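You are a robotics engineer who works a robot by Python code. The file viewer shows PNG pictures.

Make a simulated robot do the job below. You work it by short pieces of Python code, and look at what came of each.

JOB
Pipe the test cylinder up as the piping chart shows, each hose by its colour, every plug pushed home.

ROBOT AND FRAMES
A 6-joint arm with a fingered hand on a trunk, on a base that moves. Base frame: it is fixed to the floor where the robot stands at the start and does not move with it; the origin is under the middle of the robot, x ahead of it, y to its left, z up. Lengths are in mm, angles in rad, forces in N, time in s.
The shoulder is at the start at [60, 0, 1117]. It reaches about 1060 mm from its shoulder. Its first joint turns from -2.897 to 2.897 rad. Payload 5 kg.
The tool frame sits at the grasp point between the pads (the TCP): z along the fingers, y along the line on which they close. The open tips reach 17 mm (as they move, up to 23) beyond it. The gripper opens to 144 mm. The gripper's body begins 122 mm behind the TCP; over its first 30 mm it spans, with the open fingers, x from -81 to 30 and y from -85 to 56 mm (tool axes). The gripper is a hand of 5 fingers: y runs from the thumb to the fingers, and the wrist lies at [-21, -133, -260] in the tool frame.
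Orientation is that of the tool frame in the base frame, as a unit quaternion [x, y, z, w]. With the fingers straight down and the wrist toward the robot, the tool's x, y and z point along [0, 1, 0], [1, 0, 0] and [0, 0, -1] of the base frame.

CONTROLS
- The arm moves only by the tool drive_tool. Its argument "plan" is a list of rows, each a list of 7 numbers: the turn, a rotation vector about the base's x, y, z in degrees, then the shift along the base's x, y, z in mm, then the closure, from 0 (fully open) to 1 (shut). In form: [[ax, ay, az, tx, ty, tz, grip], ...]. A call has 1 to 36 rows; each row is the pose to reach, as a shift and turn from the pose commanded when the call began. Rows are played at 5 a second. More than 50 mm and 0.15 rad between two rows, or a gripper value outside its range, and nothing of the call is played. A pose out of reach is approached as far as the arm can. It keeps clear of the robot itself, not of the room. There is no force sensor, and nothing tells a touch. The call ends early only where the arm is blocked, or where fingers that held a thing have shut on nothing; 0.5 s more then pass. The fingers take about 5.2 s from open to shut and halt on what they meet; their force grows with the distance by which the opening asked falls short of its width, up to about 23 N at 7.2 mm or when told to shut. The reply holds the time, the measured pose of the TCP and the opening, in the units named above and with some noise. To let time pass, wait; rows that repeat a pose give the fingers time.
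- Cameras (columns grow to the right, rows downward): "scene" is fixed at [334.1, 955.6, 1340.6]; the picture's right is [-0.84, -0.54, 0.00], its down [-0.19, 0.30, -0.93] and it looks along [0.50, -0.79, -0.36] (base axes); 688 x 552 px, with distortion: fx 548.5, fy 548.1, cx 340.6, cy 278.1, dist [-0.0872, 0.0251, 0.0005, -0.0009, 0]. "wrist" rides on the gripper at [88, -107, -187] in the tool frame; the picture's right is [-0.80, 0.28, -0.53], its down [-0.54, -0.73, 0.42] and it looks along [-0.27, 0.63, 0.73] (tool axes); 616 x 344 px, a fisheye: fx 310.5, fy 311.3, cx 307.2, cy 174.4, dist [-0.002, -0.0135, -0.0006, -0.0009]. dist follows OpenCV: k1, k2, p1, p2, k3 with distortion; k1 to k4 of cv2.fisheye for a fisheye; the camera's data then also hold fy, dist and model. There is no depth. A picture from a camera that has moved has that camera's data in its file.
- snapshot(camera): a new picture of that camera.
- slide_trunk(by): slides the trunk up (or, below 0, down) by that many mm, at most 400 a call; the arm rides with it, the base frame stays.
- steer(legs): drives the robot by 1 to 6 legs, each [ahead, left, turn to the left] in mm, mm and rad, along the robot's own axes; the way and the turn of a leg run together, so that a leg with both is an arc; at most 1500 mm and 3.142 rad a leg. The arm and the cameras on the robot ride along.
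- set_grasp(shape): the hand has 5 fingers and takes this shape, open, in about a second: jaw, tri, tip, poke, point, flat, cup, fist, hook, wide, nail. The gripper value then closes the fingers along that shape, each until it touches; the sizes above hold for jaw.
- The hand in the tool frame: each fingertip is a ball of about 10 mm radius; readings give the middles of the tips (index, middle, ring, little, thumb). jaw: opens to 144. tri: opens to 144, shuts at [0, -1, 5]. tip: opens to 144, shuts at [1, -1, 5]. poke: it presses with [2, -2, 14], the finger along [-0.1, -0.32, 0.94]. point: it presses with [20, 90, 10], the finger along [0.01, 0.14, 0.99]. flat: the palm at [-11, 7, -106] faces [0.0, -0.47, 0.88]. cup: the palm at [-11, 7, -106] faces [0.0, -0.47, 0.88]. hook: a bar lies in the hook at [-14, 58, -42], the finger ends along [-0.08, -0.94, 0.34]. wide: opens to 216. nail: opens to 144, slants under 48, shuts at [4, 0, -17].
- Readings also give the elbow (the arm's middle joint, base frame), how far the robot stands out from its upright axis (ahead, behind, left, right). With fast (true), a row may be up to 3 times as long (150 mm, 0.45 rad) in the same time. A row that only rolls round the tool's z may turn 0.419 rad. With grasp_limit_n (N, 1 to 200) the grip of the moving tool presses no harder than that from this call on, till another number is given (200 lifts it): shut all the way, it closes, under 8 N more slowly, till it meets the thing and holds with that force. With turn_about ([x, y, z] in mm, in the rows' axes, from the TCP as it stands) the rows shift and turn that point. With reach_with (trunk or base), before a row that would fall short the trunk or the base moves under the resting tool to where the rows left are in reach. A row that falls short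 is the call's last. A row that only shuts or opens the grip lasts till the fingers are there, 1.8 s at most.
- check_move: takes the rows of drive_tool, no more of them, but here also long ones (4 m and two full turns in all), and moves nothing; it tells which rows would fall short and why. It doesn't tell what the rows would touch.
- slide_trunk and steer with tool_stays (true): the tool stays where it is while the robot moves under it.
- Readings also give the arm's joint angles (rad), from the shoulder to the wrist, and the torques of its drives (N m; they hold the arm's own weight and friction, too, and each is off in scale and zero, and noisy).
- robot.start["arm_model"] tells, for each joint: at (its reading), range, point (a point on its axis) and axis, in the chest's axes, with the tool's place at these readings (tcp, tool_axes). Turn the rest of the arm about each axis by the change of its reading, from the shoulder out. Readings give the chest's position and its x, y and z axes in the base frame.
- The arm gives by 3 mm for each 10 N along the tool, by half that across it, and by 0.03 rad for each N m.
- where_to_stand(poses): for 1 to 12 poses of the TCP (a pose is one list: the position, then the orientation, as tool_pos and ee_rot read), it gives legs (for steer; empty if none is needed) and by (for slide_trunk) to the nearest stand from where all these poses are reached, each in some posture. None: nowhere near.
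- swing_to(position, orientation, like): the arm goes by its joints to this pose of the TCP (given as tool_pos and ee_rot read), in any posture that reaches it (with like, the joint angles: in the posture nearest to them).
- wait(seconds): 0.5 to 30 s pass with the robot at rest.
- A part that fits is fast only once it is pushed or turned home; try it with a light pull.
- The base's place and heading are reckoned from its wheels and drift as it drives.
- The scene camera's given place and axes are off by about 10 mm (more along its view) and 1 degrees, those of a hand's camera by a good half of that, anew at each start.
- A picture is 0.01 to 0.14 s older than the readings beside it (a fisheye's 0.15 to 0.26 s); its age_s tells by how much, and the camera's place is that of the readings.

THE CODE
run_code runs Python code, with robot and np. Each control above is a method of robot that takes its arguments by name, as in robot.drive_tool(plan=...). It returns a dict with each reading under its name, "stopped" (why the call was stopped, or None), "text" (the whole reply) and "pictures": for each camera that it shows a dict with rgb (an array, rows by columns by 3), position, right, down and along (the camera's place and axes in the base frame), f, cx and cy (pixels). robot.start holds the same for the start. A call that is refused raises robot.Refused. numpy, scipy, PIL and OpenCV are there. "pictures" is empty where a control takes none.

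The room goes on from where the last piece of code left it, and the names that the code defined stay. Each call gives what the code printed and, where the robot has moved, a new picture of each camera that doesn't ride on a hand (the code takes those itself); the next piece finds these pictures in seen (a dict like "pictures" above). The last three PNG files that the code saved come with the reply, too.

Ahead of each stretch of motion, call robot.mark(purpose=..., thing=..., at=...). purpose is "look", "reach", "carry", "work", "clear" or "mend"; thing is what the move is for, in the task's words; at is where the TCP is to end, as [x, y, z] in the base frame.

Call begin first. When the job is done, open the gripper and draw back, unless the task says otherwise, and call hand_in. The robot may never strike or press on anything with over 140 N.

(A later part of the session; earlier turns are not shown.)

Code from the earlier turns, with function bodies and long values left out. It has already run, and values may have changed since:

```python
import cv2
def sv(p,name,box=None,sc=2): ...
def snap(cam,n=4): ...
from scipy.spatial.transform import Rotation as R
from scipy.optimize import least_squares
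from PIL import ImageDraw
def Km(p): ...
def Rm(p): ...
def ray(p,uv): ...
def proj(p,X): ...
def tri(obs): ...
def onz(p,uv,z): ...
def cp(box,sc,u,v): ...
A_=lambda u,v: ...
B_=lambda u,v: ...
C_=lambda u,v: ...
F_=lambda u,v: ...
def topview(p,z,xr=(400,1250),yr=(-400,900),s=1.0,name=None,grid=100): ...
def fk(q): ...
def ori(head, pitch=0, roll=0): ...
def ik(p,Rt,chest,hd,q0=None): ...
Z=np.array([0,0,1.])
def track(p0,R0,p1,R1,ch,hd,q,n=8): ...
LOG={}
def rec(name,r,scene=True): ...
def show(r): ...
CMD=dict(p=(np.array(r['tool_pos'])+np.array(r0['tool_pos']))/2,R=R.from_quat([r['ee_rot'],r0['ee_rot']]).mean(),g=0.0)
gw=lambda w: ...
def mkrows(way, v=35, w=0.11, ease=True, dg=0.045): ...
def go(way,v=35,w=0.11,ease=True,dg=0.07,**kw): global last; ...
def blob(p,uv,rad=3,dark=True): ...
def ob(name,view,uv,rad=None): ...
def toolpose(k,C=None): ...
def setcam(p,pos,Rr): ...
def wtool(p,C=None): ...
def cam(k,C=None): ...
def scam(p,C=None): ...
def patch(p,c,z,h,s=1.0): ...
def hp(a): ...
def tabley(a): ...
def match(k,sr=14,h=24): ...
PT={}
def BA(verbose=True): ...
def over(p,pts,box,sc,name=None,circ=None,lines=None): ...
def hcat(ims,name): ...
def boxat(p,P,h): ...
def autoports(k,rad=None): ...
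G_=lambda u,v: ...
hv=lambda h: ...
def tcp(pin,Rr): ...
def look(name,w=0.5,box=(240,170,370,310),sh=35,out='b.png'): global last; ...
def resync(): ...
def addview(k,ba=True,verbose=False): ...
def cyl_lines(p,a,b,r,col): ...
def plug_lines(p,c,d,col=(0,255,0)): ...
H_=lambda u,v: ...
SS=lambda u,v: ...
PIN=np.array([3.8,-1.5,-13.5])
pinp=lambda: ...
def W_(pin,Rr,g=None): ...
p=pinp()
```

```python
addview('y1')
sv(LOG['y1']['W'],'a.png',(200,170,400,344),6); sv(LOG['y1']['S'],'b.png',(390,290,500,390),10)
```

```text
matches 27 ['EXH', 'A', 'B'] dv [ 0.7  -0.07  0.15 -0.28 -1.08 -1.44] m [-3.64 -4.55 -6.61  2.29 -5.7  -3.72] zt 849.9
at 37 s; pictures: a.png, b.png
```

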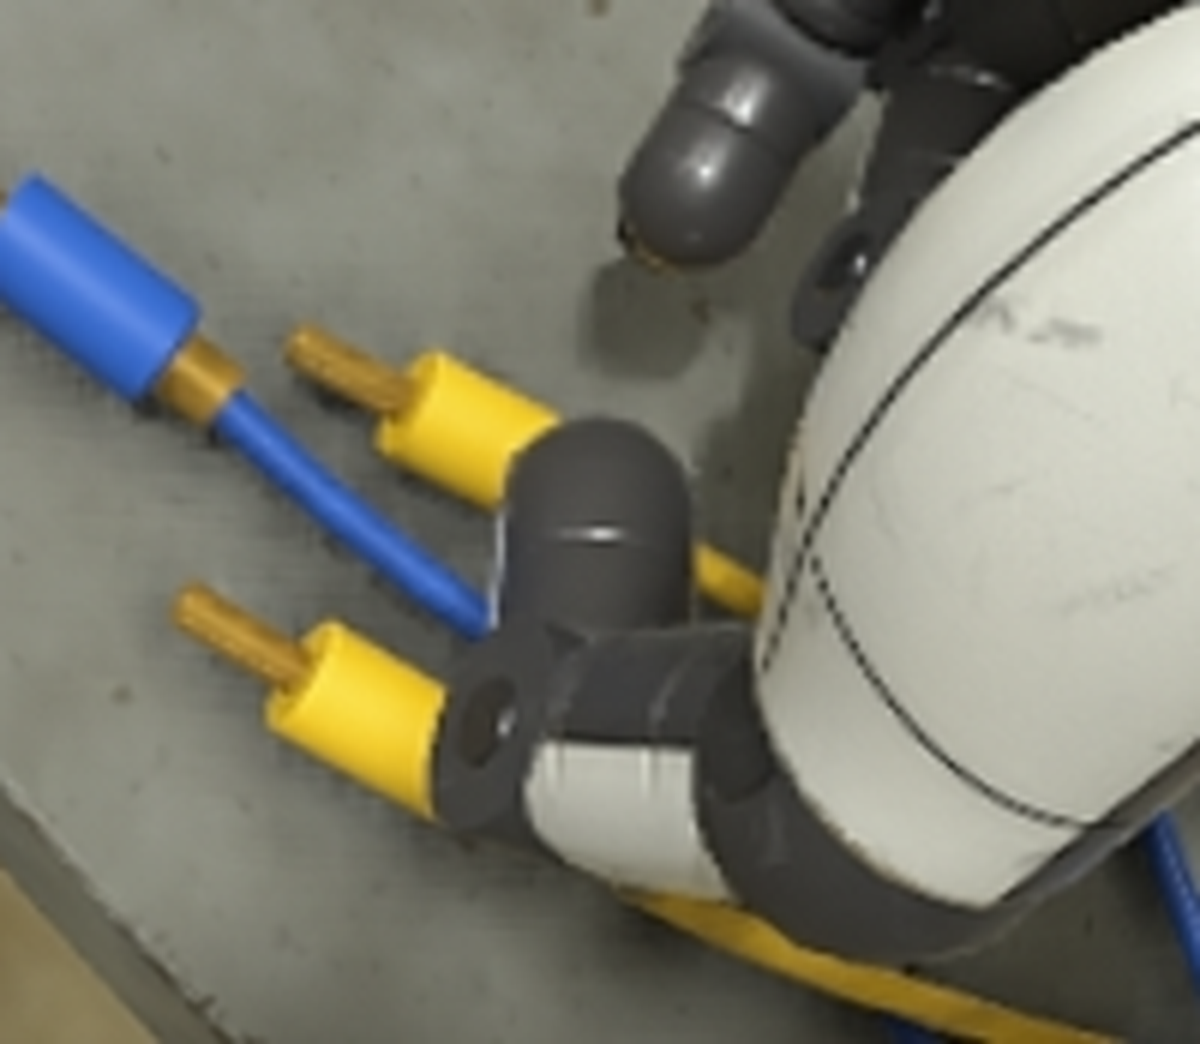

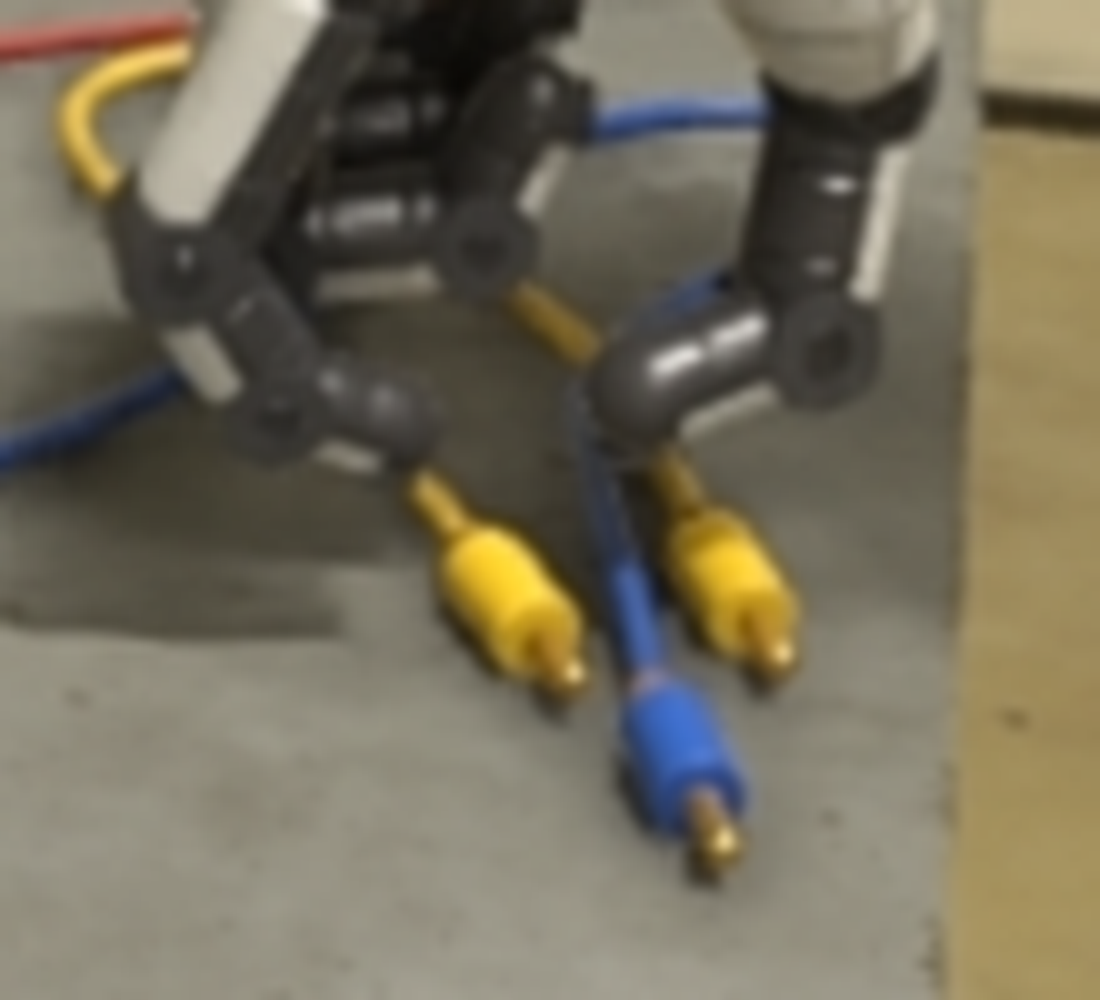

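```python
from scipy.ndimage import map_coordinates
DIM={'b':(8,28,3,18),'y':(10,24,3,18),'r':(8.5,26,3,18)}
def plug_lines(p,c,d,dim,col=(0,255,0)):
    c=np.array(c,float);d=np.array(d,float);r,L,rs,Ls=dim
    return cyl_lines(p,c-L/2*d,c+L/2*d,r,col)+cyl_lines(p,c+L/2*d,c+(L/2+Ls)*d,rs,col)+cyl_lines(p,c-(L/2+9)*d,c-L/2*d,5,col)
def dvec(yaw,pit): 
    a,b=np.radians([yaw,pit]); return np.array([np.cos(a)*np.cos(b),np.sin(a)*np.cos(b),np.sin(b)])
def sil(p,c,d,dim):
    r,L,rs,Ls=dim; v=c-p['position']; v/=np.linalg.norm(v); n=np.cross(d,v); n/=np.linalg.norm(n); m=v-(v@d)*d; m/=np.linalg.norm(m)
    sg=1 if v@d<0 else -1; P=[];N=[];hid=r*abs(v@d)/np.sqrt(1-(v@d)**2)
    for s in(1,-1):
        for t in np.linspace(L/2+min(hid+2,Ls-5),L/2+Ls-2,8): P.append(c+t*d+s*rs*n);N.append(s*n)
        for t in np.linspace(-L/2+2,L/2-2,8): P.append(c+t*d+s*r*n);N.append(s*n)
        for a in (.6,.7,.8): P.append(c+L/2*d+r*(s*a*n+sg*np.sqrt(1-a*a)*m));N.append(d)
        for a in (.72,.82): P.append(c-L/2*d+r*(s*a*n-sg*np.sqrt(1-a*a)*m));N.append(-d)
        for a in (.1,.4): P.append(c+(L/2+Ls)*d+rs*(s*a*n+sg*np.sqrt(1-a*a)*m));N.append(d)
    return np.array(P),np.array(N)
def occl(p,P,caps):
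    o=np.zeros(len(P),bool)
    for a,b,r in caps:
        for t in np.linspace(0,1,12):
            c=a+(b-a)*t; v=P-p['position']; D=np.linalg.norm(v,axis=1); v=v/D[:,None]; w=c-p['position']; s=v@w
            o|=(np.linalg.norm(w-v*s[:,None],axis=1)<r)&(s<D+3)
    return o
def handcaps(k):
    p,Rt=toolpose(k); f=np.array(LOG[k]['r']['fingertips']); T_=lambda x:p+Rt.apply(x)
    return [(T_(f[4]+[1,2,0]),T_(f[4]+[-10,-30,-6]),12.5),(T_(f[4]+[-10,-30,-6]),T_(f[4]+[-10,-30,-60]),15),(T_(f[0]),T_(f[0]+[-2,22,-7]),10)]
def fitplug(views,x0,dim,free=(0,1,3),fitdim=False,show_=None,prior=None):
    # views: list of (camera, capsules, weight); x=(cx,cy,cz,yaw,pitch)
    x=np.r_[x0,dim].astype(float); fr=list(free)+([5,6,7,8] if fitdim else [])
    for it in range(6):
        E=[]
        for p,caps,wt in views:
            im=p['rgb'].astype(float); chm=im.max(2)-im.min(2)
            P,N=sil(p,x[:3],dvec(*x[3:5]),x[5:]); uv=proj(p,P); nn=proj(p,P+.5*N)-uv; nn/=np.linalg.norm(nn,axis=1)[:,None]
            rg=(3.5 if it<2 else 2.) if p['model']=='fisheye' else 1.6
            s=np.arange(-rg,rg+.01,.1); Q=uv[:,None]+s[None,:,None]*nn[:,None]
            sm=lambda Q:map_coordinates(chm,[Q[...,1],Q[...,0]],order=3,mode='nearest')
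            gr=sm(Q-.7*nn[:,None])-sm(Q+.7*nn[:,None]); j=gr.argmax(1); gm=gr.max(1)
            ok=(gm>12)&(j>0)&(j<len(s)-1)&~occl(p,P,caps); E.append((p,uv+s[j][:,None]*nn,nn,ok*wt))
        def f(y):
            z=x.copy();z[fr]=y
            o=[((proj(p,sil(p,z[:3],dvec(*z[3:5]),z[5:])[0])-q)*nn).sum(1)*ok for p,q,nn,ok in E]+[.01*(y-np.r_[x0,dim][fr])]
            if prior: o.append(prior(z))
            return np.concatenate(o)
        r=least_squares(f,x[fr],loss='soft_l1',f_scale=.3); x[fr]=r.x
    print('fit',x,'n',[int((e[3]>0).sum()) for e in E],'rms',round(np.sqrt((r.fun**2).sum()/max(1,sum((e[3]>0).sum() for e in E))),2))
    if show_:
        ims=[]
        for p,q,nn,ok in E:
            h=50 if p['model']=='fisheye' else 25; bx=boxat(p,x[:3]+10*dvec(*x[3:5]),h); sc=400/h
            im=over(p,[],bx,sc,lines=plug_lines(p,x[:3],dvec(*x[3:5]),x[5:])); d=ImageDraw.Draw(im)
            for u,v in (q[ok>0]+.5-bx[:2])*sc: d.ellipse([u-2,v-2,u+2,v+2],fill=(255,0,255))
            ims.append(im)
        hcat(ims[:2],show_)
    return x
vw=lambda k:(cam(k),handcaps(k),1.); vs=lambda k:(scam(LOG[k]['S']),handcaps(k),1.)
xy1=fitplug([vw('y1'),vs('y1')],[645,127,860,131,0],DIM['y'],free=(0,1,2,3),fitdim=True,show_='a.png')
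xy2=fitplug([vw('y1'),vs('y1')],[615,100,860,131,0],DIM['y'],free=(0,1,2,3),fitdim=True)
x=fitplug([vw('0'),vs('0')],[645,127,860,131,0],DIM['y'],free=(0,1,2,3),fitdim=True)
x=fitplug([vw('bl6'),vs('bl6')],[729,176.7,858,77,0],DIM['b'],free=(0,1,2,3),fitdim=True,show_='b.png')
x=fitplug([vw('0'),vs('0')],[928,58.5,859,62,0],DIM['r'],free=(0,1,2,3),fitdim=True)
x=fitplug([vw('0'),vs('0')],[965,43,859,62,0],DIM['r'],free=(0,1,2,3),fitdim=True)
```

```text
fit [645.18 124.97 858.63 133.92   0.     7.65  29.16   2.98  17.52] n [36, 46] rms 0.29
fit [611.49  99.43 858.39 127.7    0.     7.74  21.57   2.94  17.52] n [43, 43] rms 0.33
fit [645.06 126.31 858.78 132.85   0.     7.48  27.5    3.22  17.39] n [46, 46] rms 0.23
fit [728.7  177.18 859.16  76.98   0.     7.62  26.27   2.68  17.56] n [34, 43] rms 0.22
fit [928.6   57.64 859.53  66.48   0.     7.2   23.73   3.61  18.49] n [46, 46] rms 0.32
fit [965.26  41.5  859.62  67.02   0.     7.14  23.89   3.77  18.11] n [46, 46] rms 0.32
at 37 s; pictures: a.png, b.png
```

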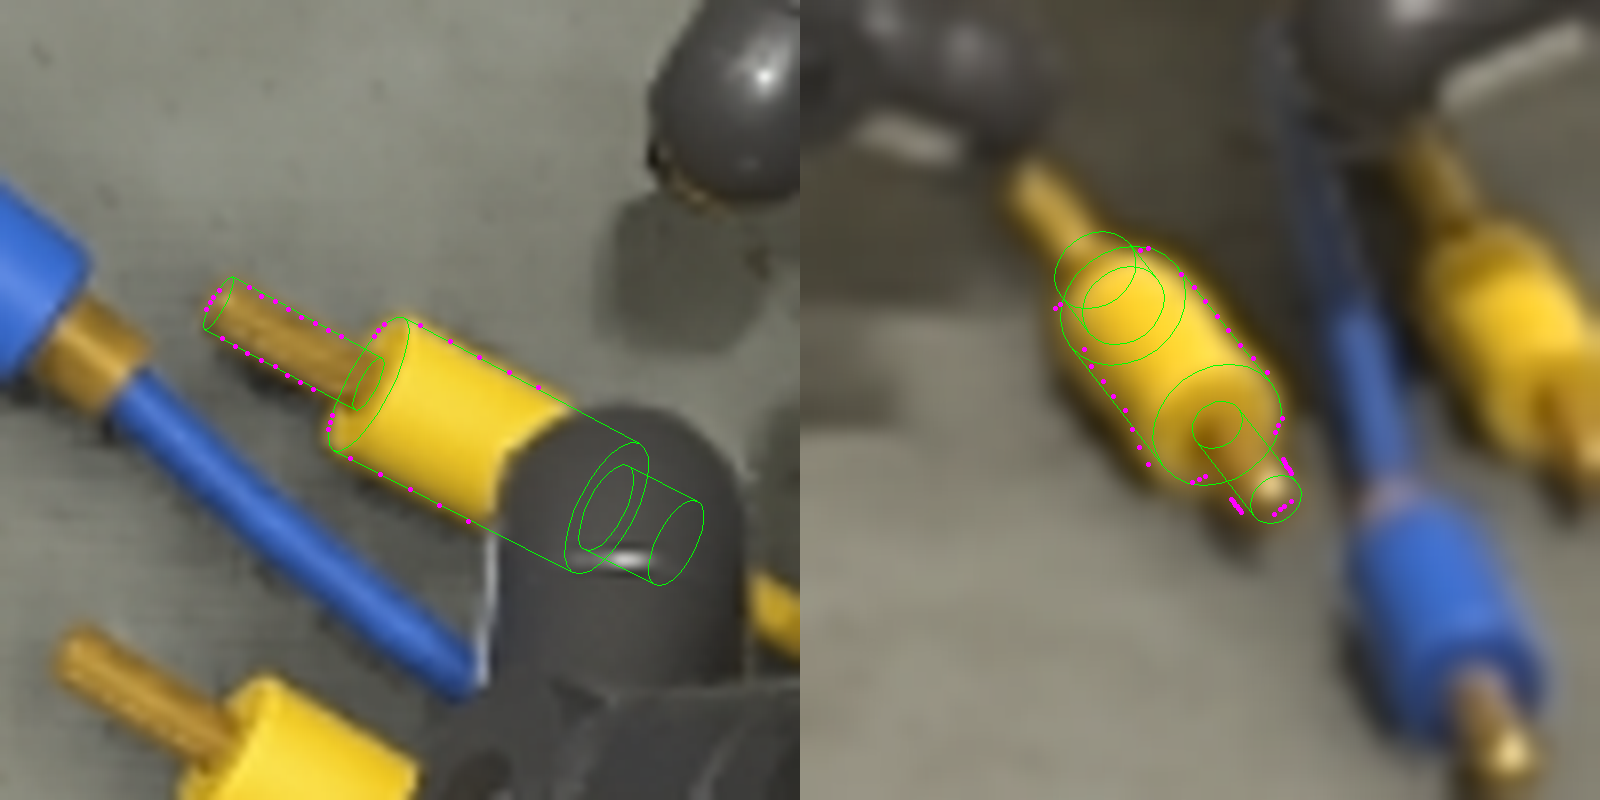

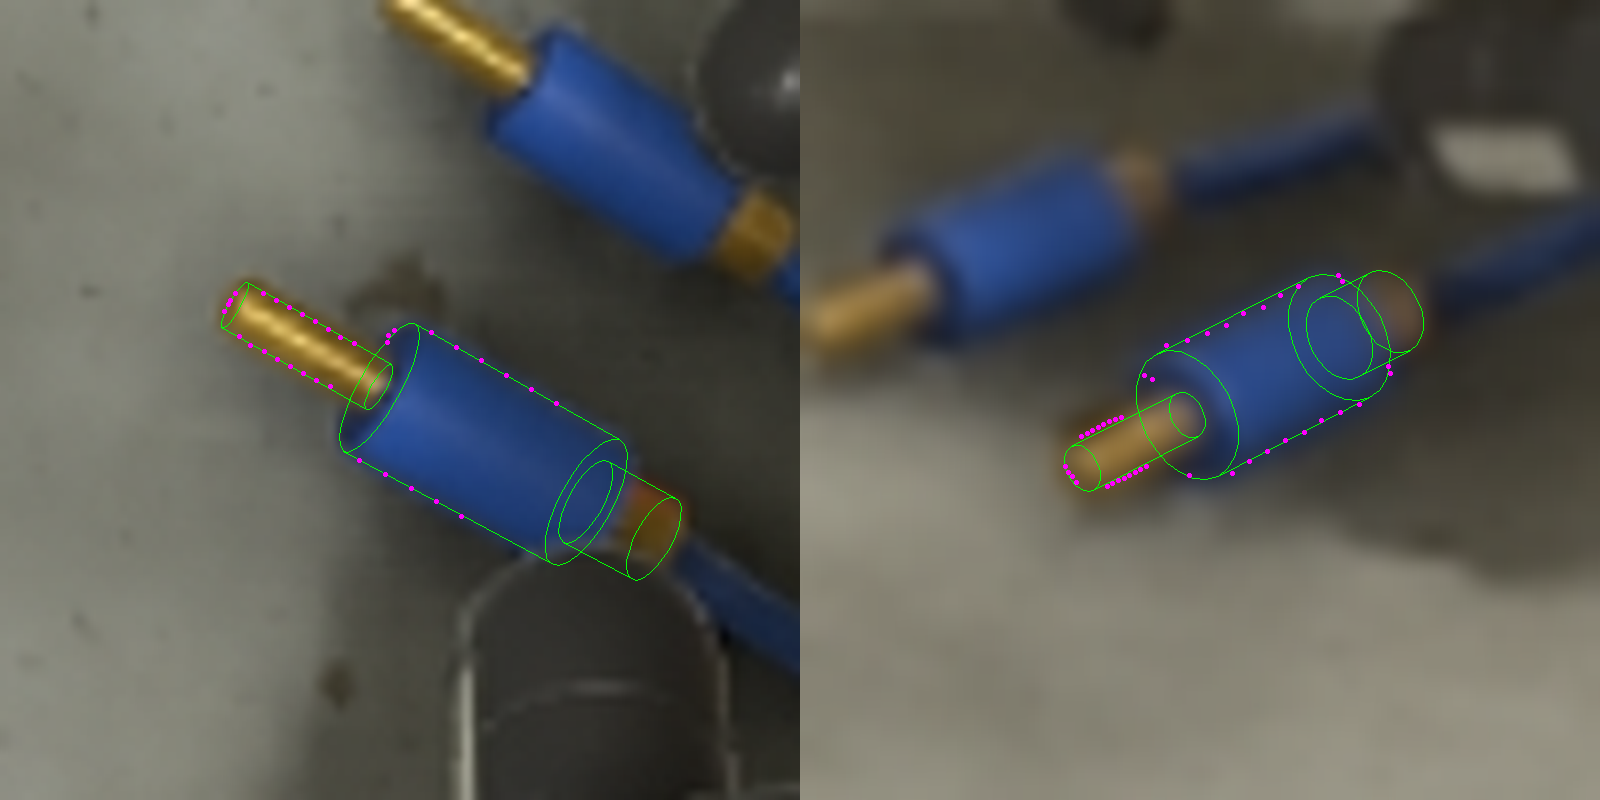

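```python
D0=(7.7,27.4,2.9,17.7)
def look(name,w=0.5,box=(250,160,400,310),sh=45,out='b.png'):
    global last
    if w: last=robot.wait(seconds=w); show(last)
    rec(name,last); p,Rt=toolpose(name); sc=scam(LOG[name]['S']); LOG[name]['cmd']=dict(CMD)
    if out: hcat([over(wtool(LOG[name]['W']),[PIN],box,800/(box[2]-box[0])),over(sc,[p+Rt.apply(PIN)],boxat(sc,p+Rt.apply(PIN),sh),400/sh)],out)
    print('pinch at',p+Rt.apply(PIN),'cmd',pinp())
g=np.array([644.8,125.4,858.7])-1.5*hv(134); n_=hv(44); up=np.array([0,0,11.3])
g3=g+35*n_-4.5*hv(134)
go([W_(g+up,ori(133,0,0)),W_(g+up+12*n_-.5*hv(134),ori(129,0,0)),W_(g3+[0,0,8.5],ori(120,0,0)),W_(g3-2*n_,ori(120,0,-3))],v=10)
look('y2')
x=fitplug([vw('y2'),vs('y2')],[*g3,120,0],D0,free=(0,1,2,3))
```

```text
t 38.8 pos [675.6, 141.3, 846.1] q [0.501, 0.865, 0.024, 0.013] w 25.1 stop None
 tips [4.3, 22.8, -16.1] [2.6, -24.2, -17.8] j [0.798, -0.087, 0.0, 2.328, 0.735, 0.846, -1.908] tq [0.3, -15.25, 0.63, -15.21, 1.72, 0.78, 0.12] chest [187.8, 193.9, 967.6]
 rows 8 err [-0.92 -0.52  0.8 ] [ 0.14 -0.07 -0.16]
t 39.3 pos [675.4, 141.5, 846.0] q [0.5, 0.866, 0.022, 0.013] w 25.1 stop None
 tips [4.3, 22.8, -16.1] [2.6, -24.2, -17.8] j [0.796, -0.087, 0.0, 2.328, 0.733, 0.845, -1.908] tq [0.38, -15.21, 0.82, -15.69, 1.57, 0.85, 0.19] chest [187.8, 194.0, 967.6]
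pinch at [671.6  143.68 859.41] cmd [672.71 144.01 858.7 ]
fit [668.3  143.07 864.37 107.64   0.     7.7   27.4    2.9   17.7 ] n [2, 26] rms 0.49
at 39 s; pictures: scene, b.png
```

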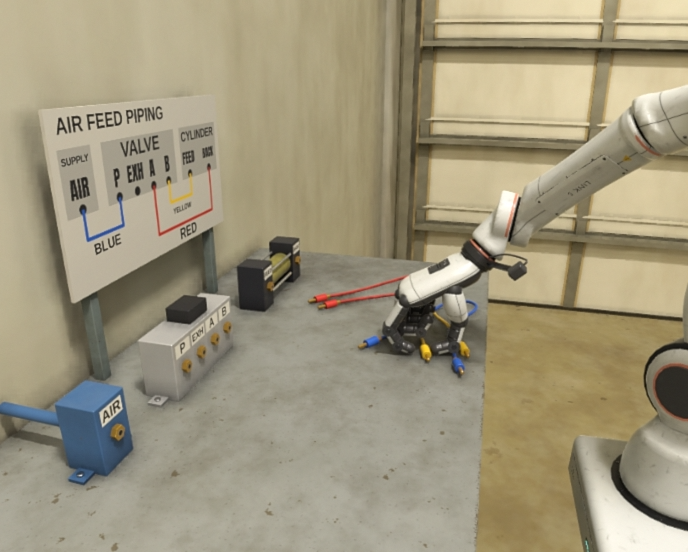

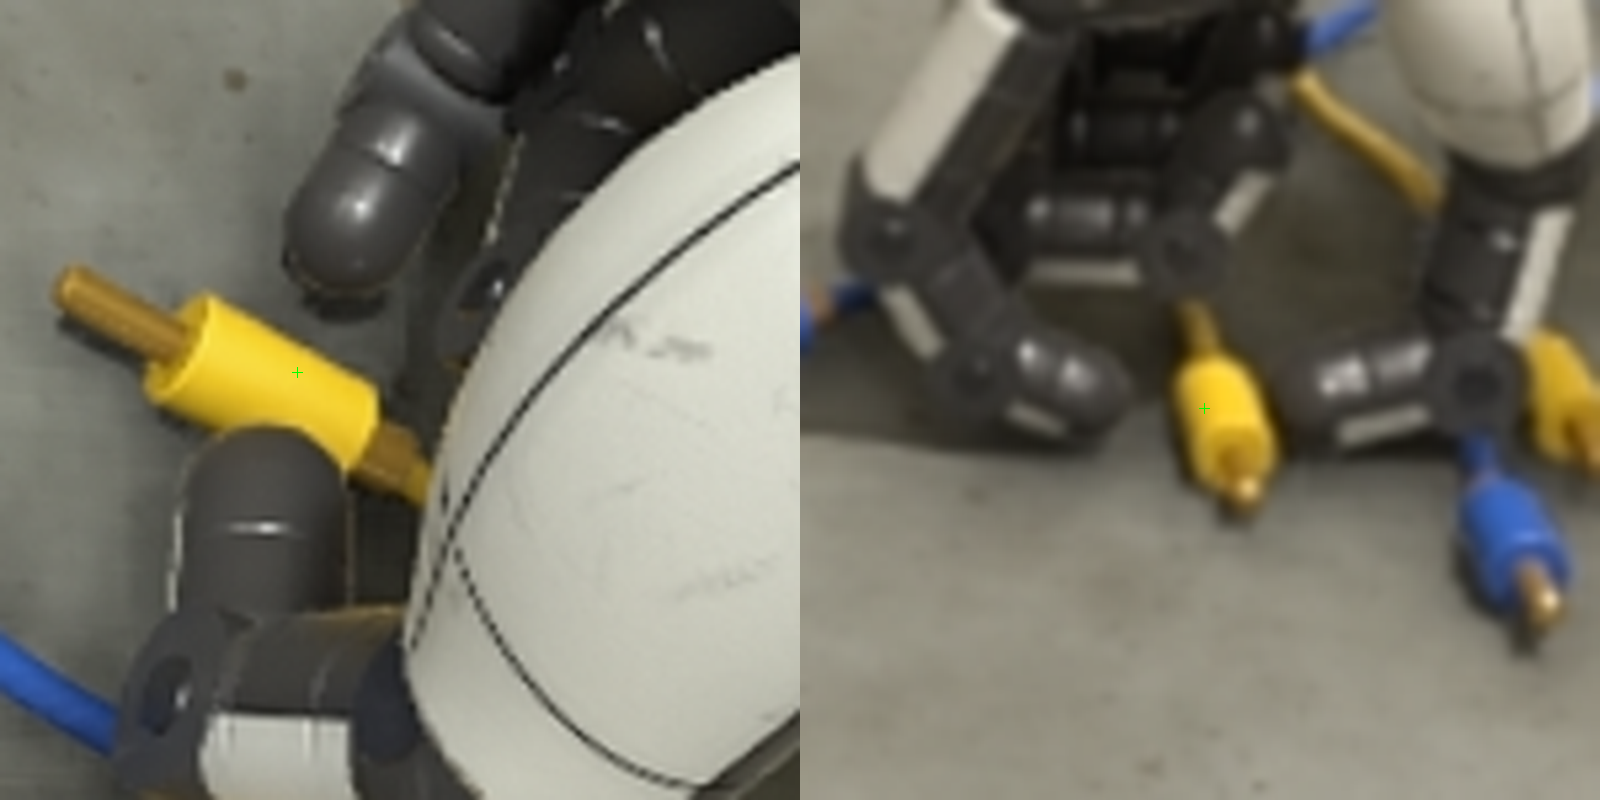

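```python
def fitk(k,x0=None,free=(0,1,2,3,4),show_=None,scene=True,prior=None):
    p,Rt=toolpose(k)
    if x0 is None:
        d=Rt.apply([1,0,0]); x0=[*(p+Rt.apply(PIN)),np.degrees(np.arctan2(d[1],d[0])),np.degrees(np.arcsin(d[2]))]
    x0=np.array(x0,float); c=cam(k); im=c['rgb'].astype(float); chm=cv2.GaussianBlur(np.clip(im.max(2)-im.min(2),0,90),(0,0),1); best=(-1e9,x0); caps=handcaps(k)
    d=dvec(*x0[3:5]); n=np.cross(Z,d)
    for a in range(-6,7,2):
        for b in range(-6,7,2):
            for yw in (-10,-5,0,5,10):
                y=x0.copy(); y[:3]+=a*d+b*n; y[3]+=yw; P,N=sil(c,y[:3],dvec(*y[3:5]),D0)
                i=proj(c,P-1.2*N);o=proj(c,P+1.2*N); s=(map_coordinates(chm,i.T[::-1],order=1)-map_coordinates(chm,o.T[::-1],order=1)).sum()
                if s>best[0]: best=(s,y)
    x=fitplug([vw(k)]+([vs(k)] if scene else []),best[1],D0,free=free,show_=show_,prior=prior)
    ct=Rt.inv().apply(x[:3]-p); dt=Rt.inv().apply(dvec(*x[3:5])); print(' in tool',ct,'dir deg',np.degrees(np.arcsin(dt[1:])),'tip',ct+31.4*dt)
    return x,ct,dt
x,ct,dt=fitk('y2',free=(0,1,2,3))
go([(CMD['p']+[0,0,-2]-1.5*hv(30)+1*hv(120),None,None)])
go([(None,None,1.0)],dg=1,grasp_limit_n=5)
look('y3'); x,ct,dt=fitk('y3',show_='a.png')
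```

```text
fit [666.49 144.07 857.44 123.65   0.05   7.7   27.4    2.9   17.7 ] n [38, 42] rms 0.45
 in tool [  6.69  -5.83 -11.76] dir deg [-3.67 -0.19] tip [ 38.02  -7.84 -11.86]
t 39.9 pos [675.0, 142.1, 844.3] q [0.5, 0.866, 0.022, 0.013] w 25.0 stop None
 tips [4.3, 22.8, -16.1] [2.6, -24.2, -17.8] j [0.798, -0.087, 0.0, 2.332, 0.737, 0.843, -1.913] tq [-0.05, -14.18, 0.63, -14.79, 1.45, 0.87, 0.24] chest [187.8, 194.0, 967.7]
 rows 1 err [0.28 0.16 1.  ] [-0.06  0.05 -0.  ]
t 41.2 pos [674.6, 142.2, 844.2] q [0.5, 0.866, 0.022, 0.013] w 10.6 stop None
 tips [5.6, 12.9, -15.7] [3.3, -19.3, -17.8] j [0.798, -0.087, 0.0, 2.334, 0.735, 0.843, -1.911] tq [-0.08, -14.74, 1.1, -14.14, 1.59, 0.69, 0.16] chest [187.7, 194.0, 967.6]
 rows 1 err [-0.12  0.26  0.9 ] [-0.06  0.05 -0.  ]
t 41.7 pos [674.7, 142.2, 844.3] q [0.5, 0.866, 0.022, 0.013] w 10.3 stop None
 tips [5.6, 12.9, -15.7] [3.3, -19.3, -17.8] j [0.798, -0.087, 0.0, 2.334, 0.737, 0.843, -1.911] tq [0.22, -13.65, 0.62, -15.0, 1.84, 0.78, 0.16] chest [187.7, 194.0, 967.6]
pinch at [670.9 144.4 857.7] cmd [670.91 144.12 856.7 ]
fit [668.33 145.77 858.17 124.09   0.25   7.7   27.4    2.9   17.7 ] n [38, 36] rms 0.33
 in tool [  6.28  -3.02 -14.04] dir deg [-4.1  -0.47] tip [ 37.59  -5.26 -14.3 ]
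at 42 s; pictures: scene, b.png, a.png
```

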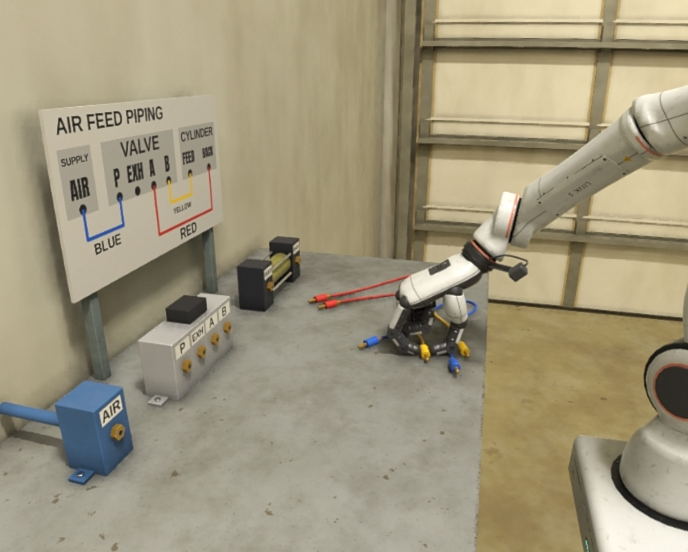

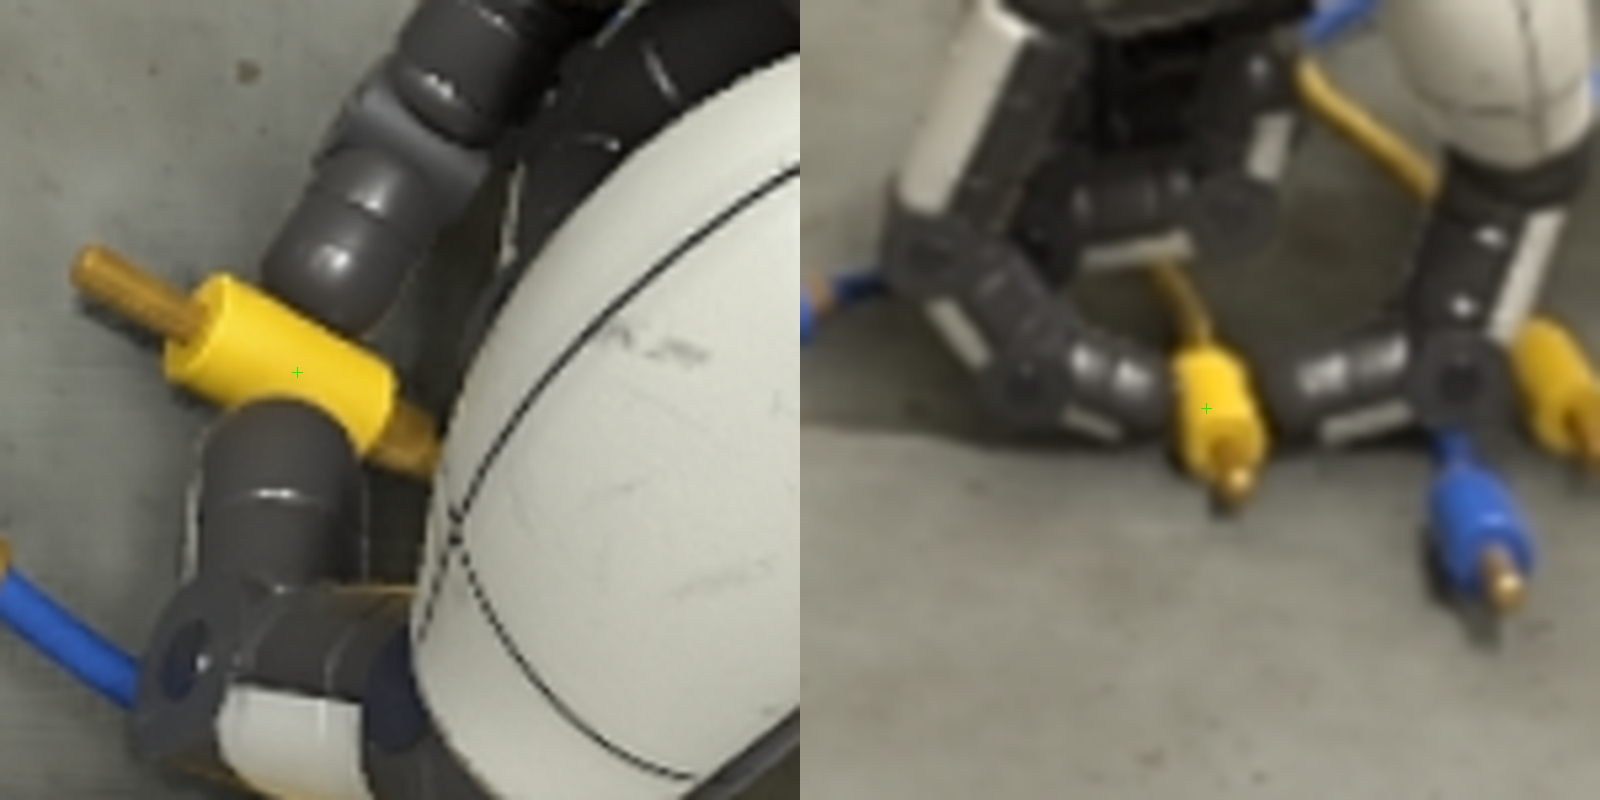

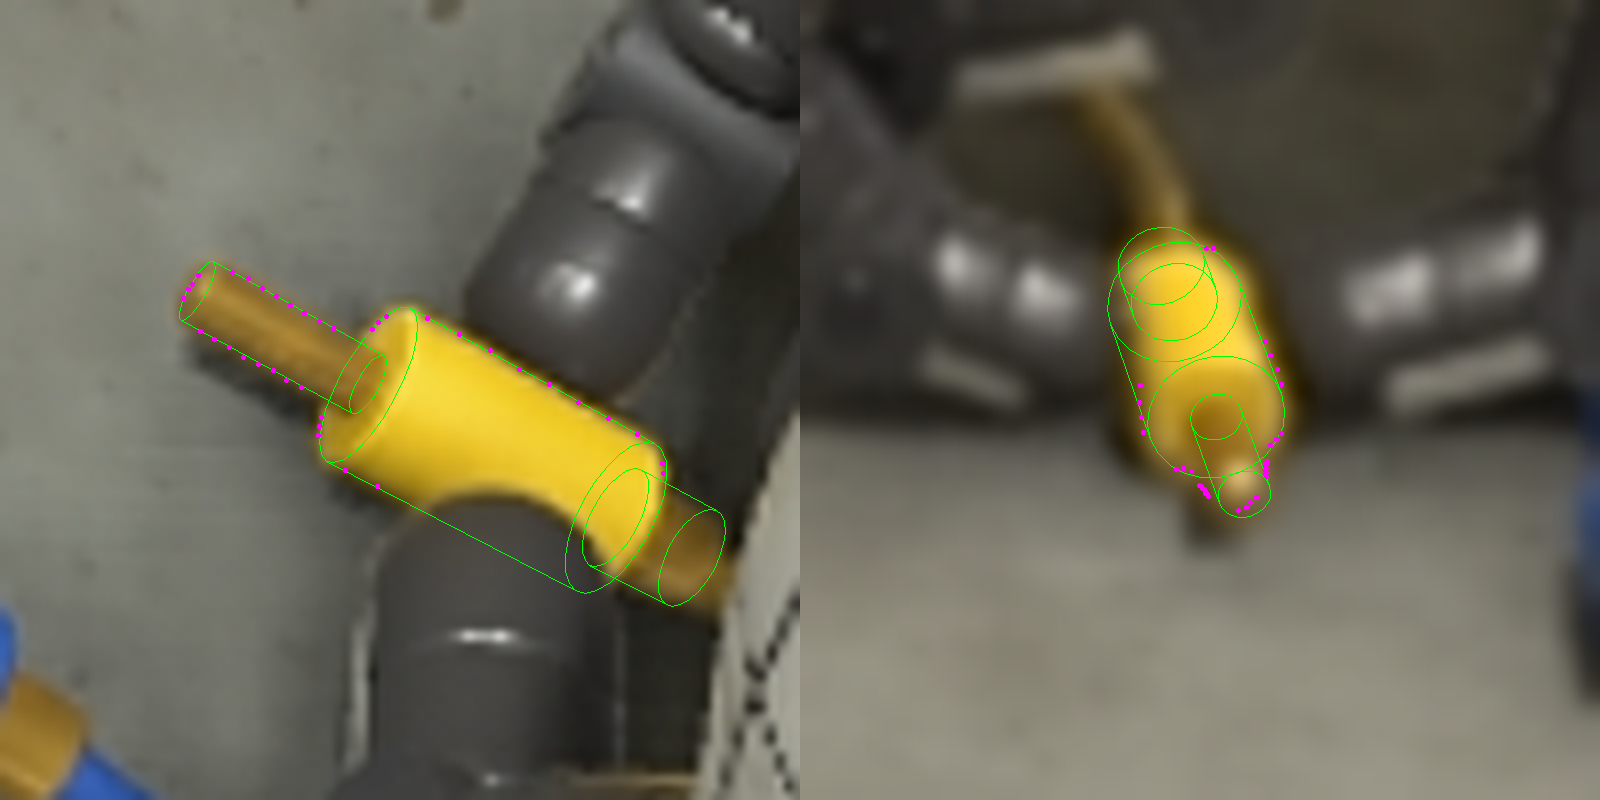

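```python
HD=17.2; AX=hv(HD); LF=hv(HD+90)
def aim(port,gap,ct,dt,roll=0,off=(0,0)):
    ax=np.cross(dt,[1,0,0]); Rf=R.from_rotvec(ax/np.linalg.norm(ax)*np.arcsin(np.linalg.norm(ax)))
    Rr=ori(HD,0,roll)*Rf; return PT[port]-(31.4+gap)*AX+off[0]*LF+off[1]*Z-Rr.apply(ct),Rr
def chk(way,**kw):
    rows,_=mkrows(way,**kw); q=np.array(last['joint angles']); ch=np.array(last['chest position']); Q=[]
    for rw in rows:
        q,e=ik(CMD['p']+rw[3:6],R.from_rotvec(np.radians(rw[:3]))*CMD['R'],ch,.3187,q); Q.append([*q,e])
    print(np.array(Q)[::2]); print(len(rows),robot.check_move(plan=rows)['text'])
p,Rr=aim('FEED',20,ct,dt,0); p0=CMD['p']
way=[(p0+[0,0,22],None,None),([760,140,915],ori(108),None),([880,115,915],ori(60),None),(p,Rr,None)]
chk(way)
```

```text
[[ 0.8  -0.12 -0.    2.31  0.68  0.88 -1.86  0.  ]
 [ 0.73 -0.12 -0.    2.22  0.57  0.84 -1.59  0.  ]
 [ 0.65 -0.02 -0.    2.06  0.43  0.78 -1.27  0.  ]
 [ 0.59  0.03 -0.    2.    0.29  0.65 -0.89  0.  ]
 [ 0.52  0.08  0.    1.93  0.01  0.56 -0.38  0.  ]
 [ 0.46  0.16  0.    1.85 -0.37  0.59  0.18  0.  ]
 [ 0.41  0.25 -0.    1.72 -0.68  0.74  0.6   0.  ]
 [ 0.36  0.37 -0.    1.57 -0.86  0.93  0.84  0.  ]
 [ 0.33  0.49 -0.    1.42 -0.96  1.11  0.98  0.  ]
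 [ 0.31  0.61 -0.    1.25 -1.03  1.29  1.05  0.  ]
 [ 0.29  0.72 -0.    1.09 -1.08  1.45  1.08  0.  ]]
22 every row is in reach
fingertips at the last pose, as now bent (base frame): [[987.0, 95.0, 902.0], [966.0, 109.0, 965.0], [943.0, 108.0, 975.0], [927.0, 105.0, 984.0], [977.0, 126.0, 904.0]]
at 42 s; pictures: scene
```

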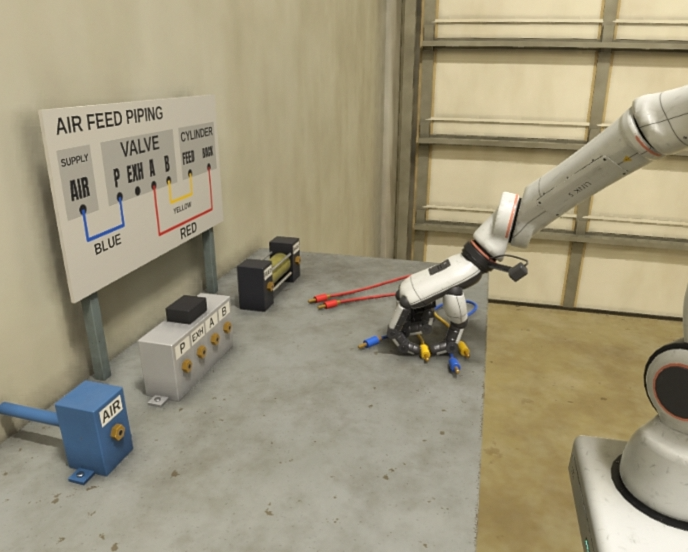

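```python
robot.mark(purpose='carry',thing='yellow hose plug to cylinder port FEED',at=[float(v) for v in p.round()])
way=[(p0+[0,0,8],None,None)]+way
rows,_=mkrows(way)
go([(p0+[0,0,14],None,None)],v=7.1,grasp_limit_n=20)
go([(p0+[6,0,40],None,None)]+way[2:])
look('y4'); addview('y4'); x,ct,dt=fitk('y4',show_='a.png'); sv(LOG['y4']['W'],'c.png')
```

```text
t 42.6 pos [673.9, 142.5, 858.9] q [0.5, 0.866, 0.022, 0.013] w 7.8 stop None
 tips [4.9, 11.9, -16.3] [3.1, -17.5, -17.4] j [0.798, -0.113, 0.0, 2.318, 0.693, 0.871, -1.871] tq [0.41, -13.94, 0.91, -16.31, 1.76, 0.81, 0.09] chest [187.8, 194.0, 967.6]
 rows 2 err [-0.82  0.56  1.6 ] [-0.06  0.05 -0.  ]
t 48.0 pos [977.8, 108.9, 886.1] q [0.993, 0.114, -0.006, 0.002] w 7.7 stop None
 tips [4.9, 11.9, -16.3] [3.1, -17.5, -17.4] j [0.288, 0.768, 0.0, 1.012, -1.117, 1.538, 1.086] tq [0.88, -35.74, 0.76, -16.32, -2.15, -0.96, 0.08] chest [188.3, 195.5, 966.8]
 rows 21 err [-1.19  2.6   0.75] [-0.18  0.2  -0.  ]
t 48.6 pos [977.7, 107.2, 885.4] q [0.993, 0.114, -0.006, 0.002] w 7.7 stop None
 tips [4.9, 11.9, -16.3] [3.1, -17.5, -17.4] j [0.288, 0.77, 0.0, 1.011, -1.117, 1.538, 1.086] tq [0.3, -35.41, 0.77, -17.26, -2.17, -0.87, 0.11] chest [188.3, 195.5, 966.8]
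pinch at [981.21 109.59 898.85] cmd [982.46 108.65 898.82]
matches 1 [] dv [-0.36  0.32 -0.47  1.15  0.53 -0.47] m [-3.72 -4.51 -6.53  1.93 -5.94 -2.75] zt 849.7
fit [983.34 112.67 899.49  23.27   9.92   7.7   27.4    2.9   17.7 ] n [32, 6] rms 0.4
 in tool [  6.82  -3.64 -14.65] dir deg [-10.05 -10.63] tip [ 37.2   -9.12 -20.44]
at 49 s; pictures: scene, b.png, a.png, c.png
```

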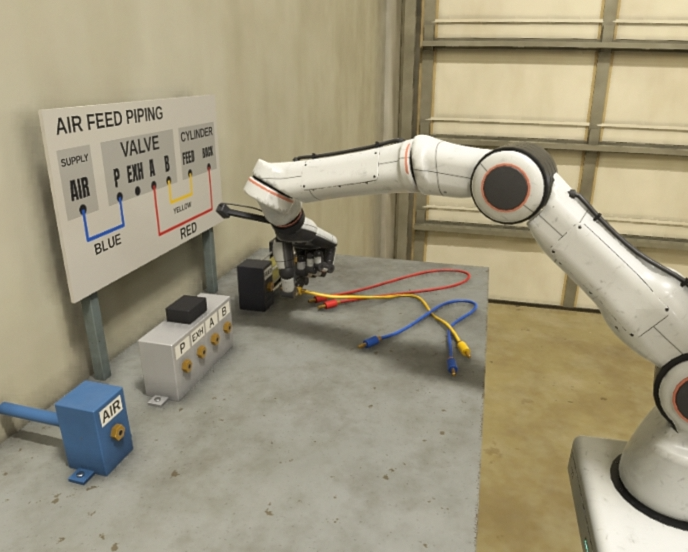

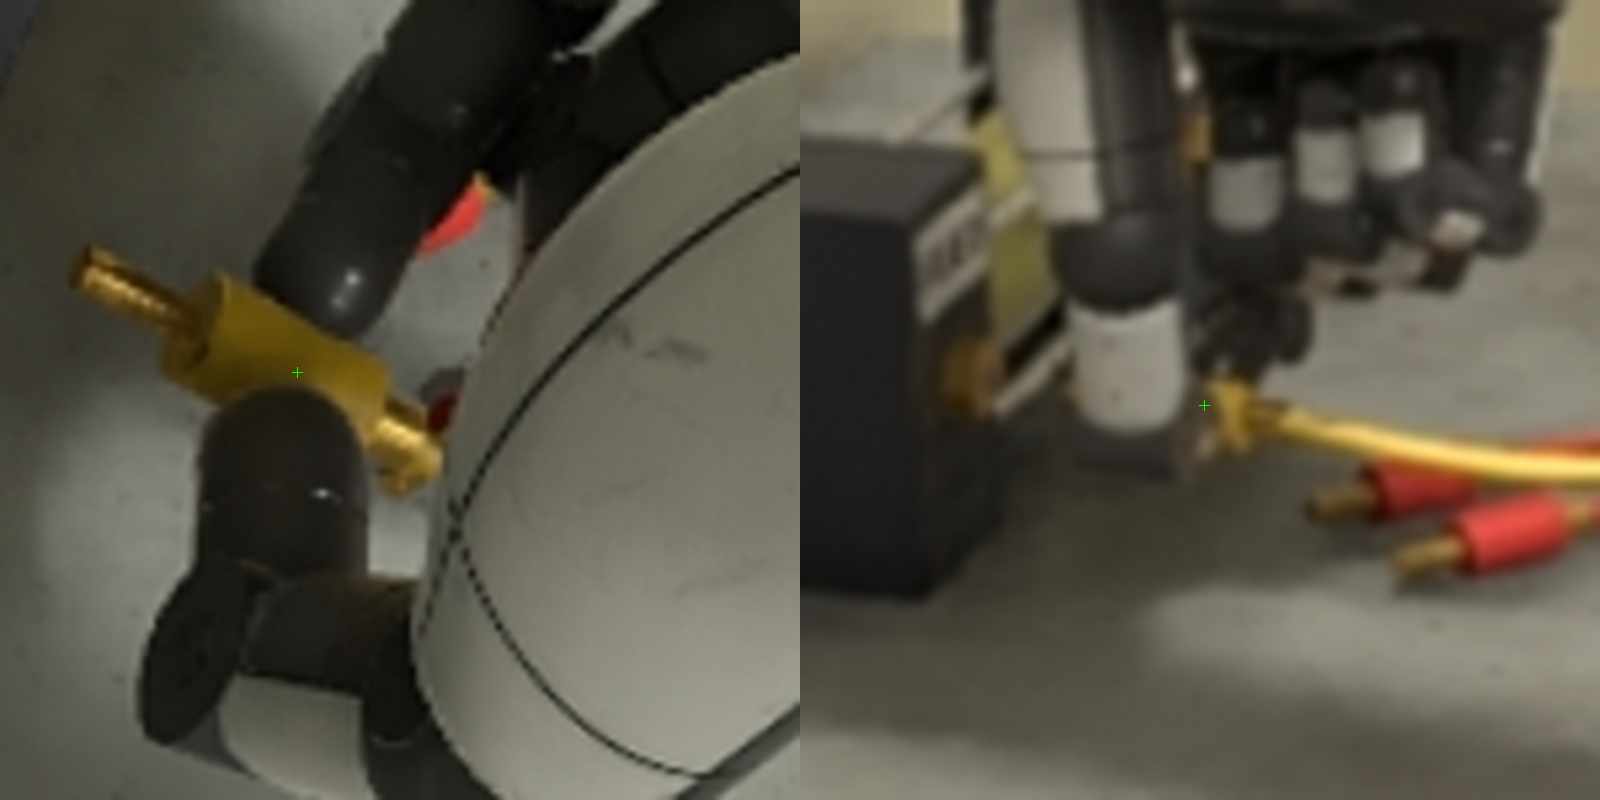

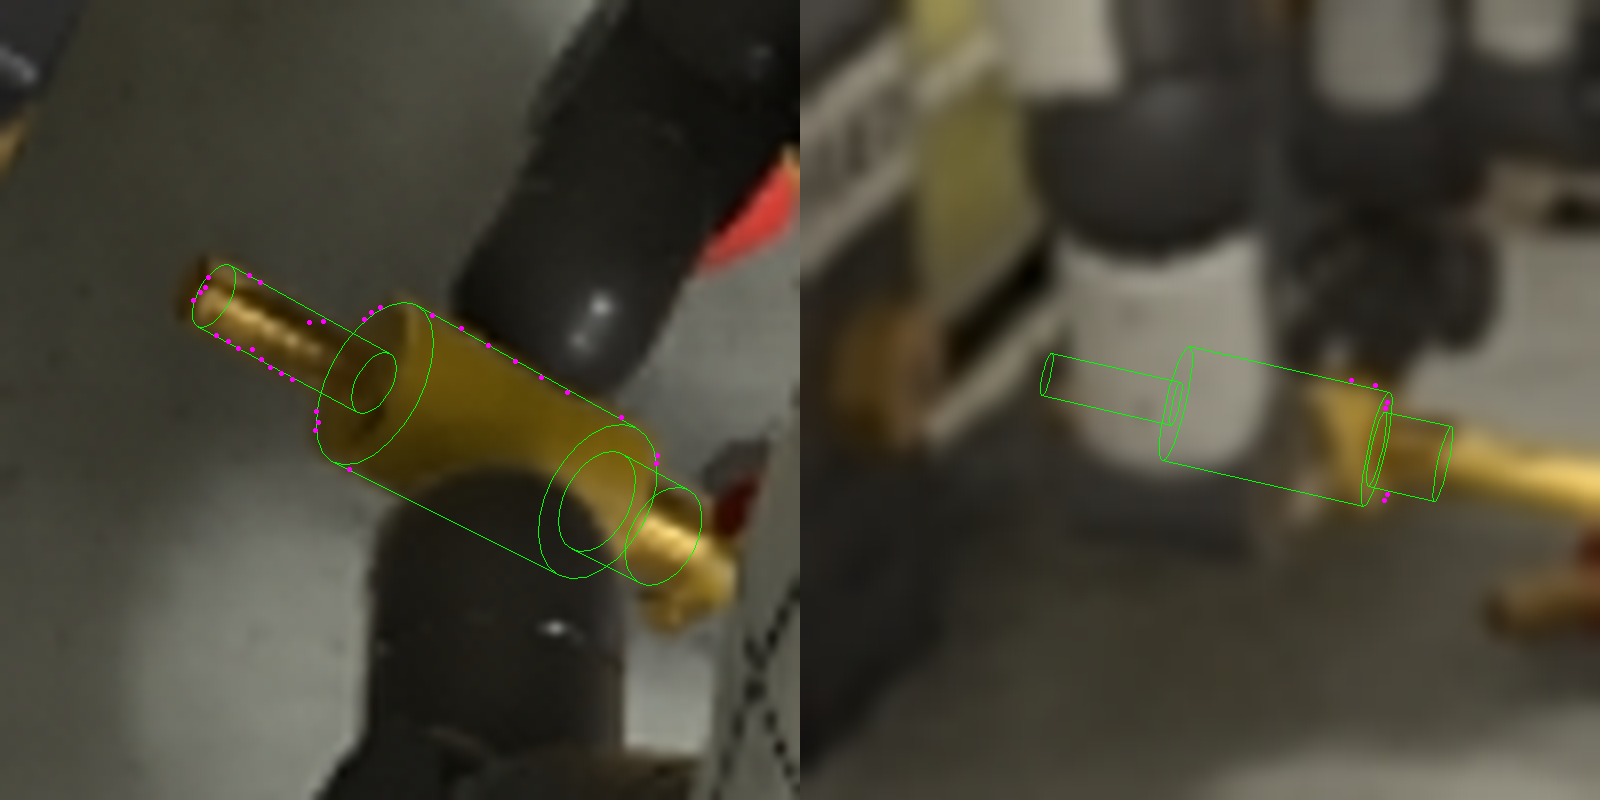

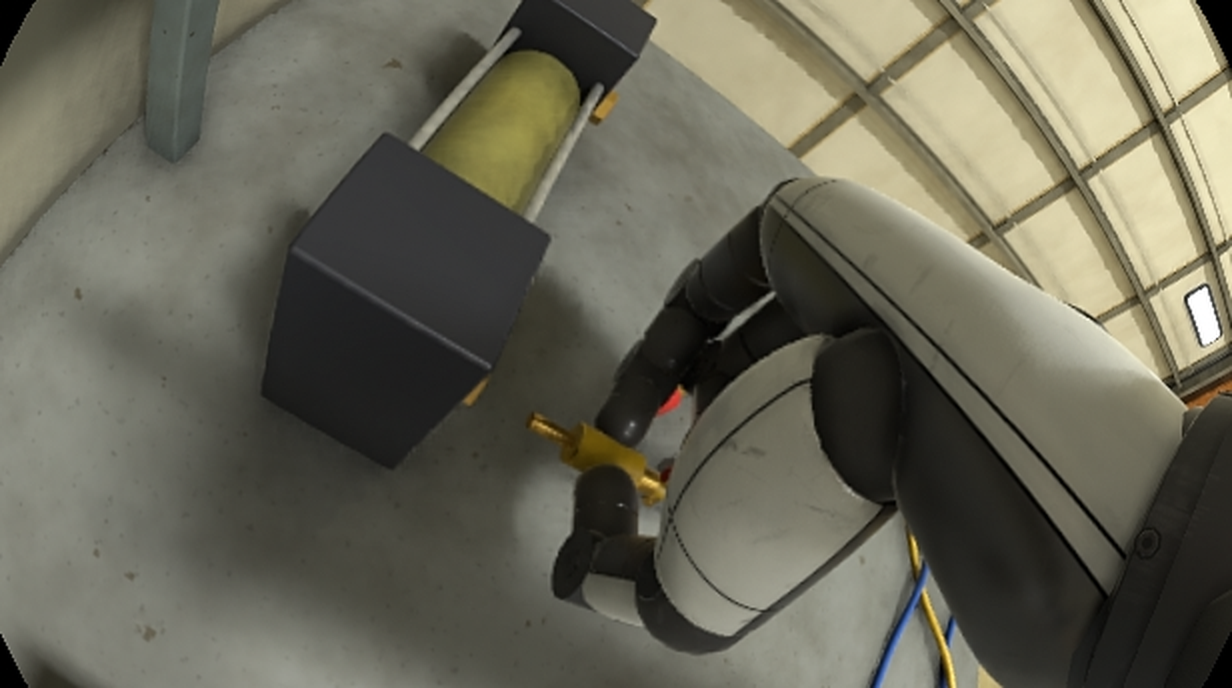

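```python
def nut_lines(P,rc=10.5,col=(0,255,255)):
    a=np.radians(np.arange(0,361,60)+90)[:,None]; h=rc*(np.cos(a)*LF+np.sin(a)*Z); t=np.linspace(0,2*np.pi,20)[:,None]
    return [(P+h,col),(P+3.5*(np.cos(t)*LF+np.sin(t)*Z),col)]
def gam(p,g=.6):
    q=dict(p); q['rgb']=(255*(p['rgb']/255.)**g).astype(np.uint8); return q
ims=[]
for k,n in (('bl3','FEED'),('bl3','B'),('bl2','FEED'),('y4','FEED')):
    c=cam(k); ims.append(over(gam(c),[],boxat(c,PT[n],16),12,lines=nut_lines(PT[n])))
hcat(ims,'a.png')
def mkprior(k,ct0,dt0,sc=(3,.5,.7),sa=1.5):
    p,Rt=toolpose(k)
    def pr(z):
        return .3*np.r_[(Rt.inv().apply(z[:3]-p)-ct0)/sc,np.degrees(Rt.inv().apply(dvec(*z[3:5]))-dt0)[1:]/sa]*2
    return pr
_,ct0,dt0=fitk('y3')
x,ct,dt=fitk('y4',prior=mkprior('y4',ct0+[0,.4,0],dt0))
c=cam('y4');s_=scam(LOG['y4']['S']);P=PT['FEED']
def axl(x,L=80): return [([x[:3],x[:3]+L*dvec(*x[3:5])],(255,0,255))]
hcat([over(gam(c),[P],boxat(c,P-25*AX,65),6,lines=nut_lines(P)+plug_lines(c,x[:3],dvec(*x[3:5]),D0)+axl(x)),over(gam(s_),[P],boxat(s_,P-30*AX,28),14,lines=nut_lines(P)+plug_lines(s_,x[:3],dvec(*x[3:5]),D0)+axl(x))],'b.png')
```

```text
fit [668.49 145.59 858.11 124.02   0.17   7.7   27.4    2.9   17.7 ] n [38, 36] rms 0.33
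 in tool [  6.04  -2.97 -13.98] dir deg [-4.03 -0.39] tip [ 37.36  -5.18 -14.19]
fit [983.05 111.89 898.58  22.45   8.07   7.7   27.4    2.9   17.7 ] n [32, 7] rms 0.76
 in tool [  6.37  -2.95 -13.73] dir deg [-9.29 -8.78] tip [ 36.99  -8.02 -18.52]
at 49 s; pictures: a.png, b.png
```

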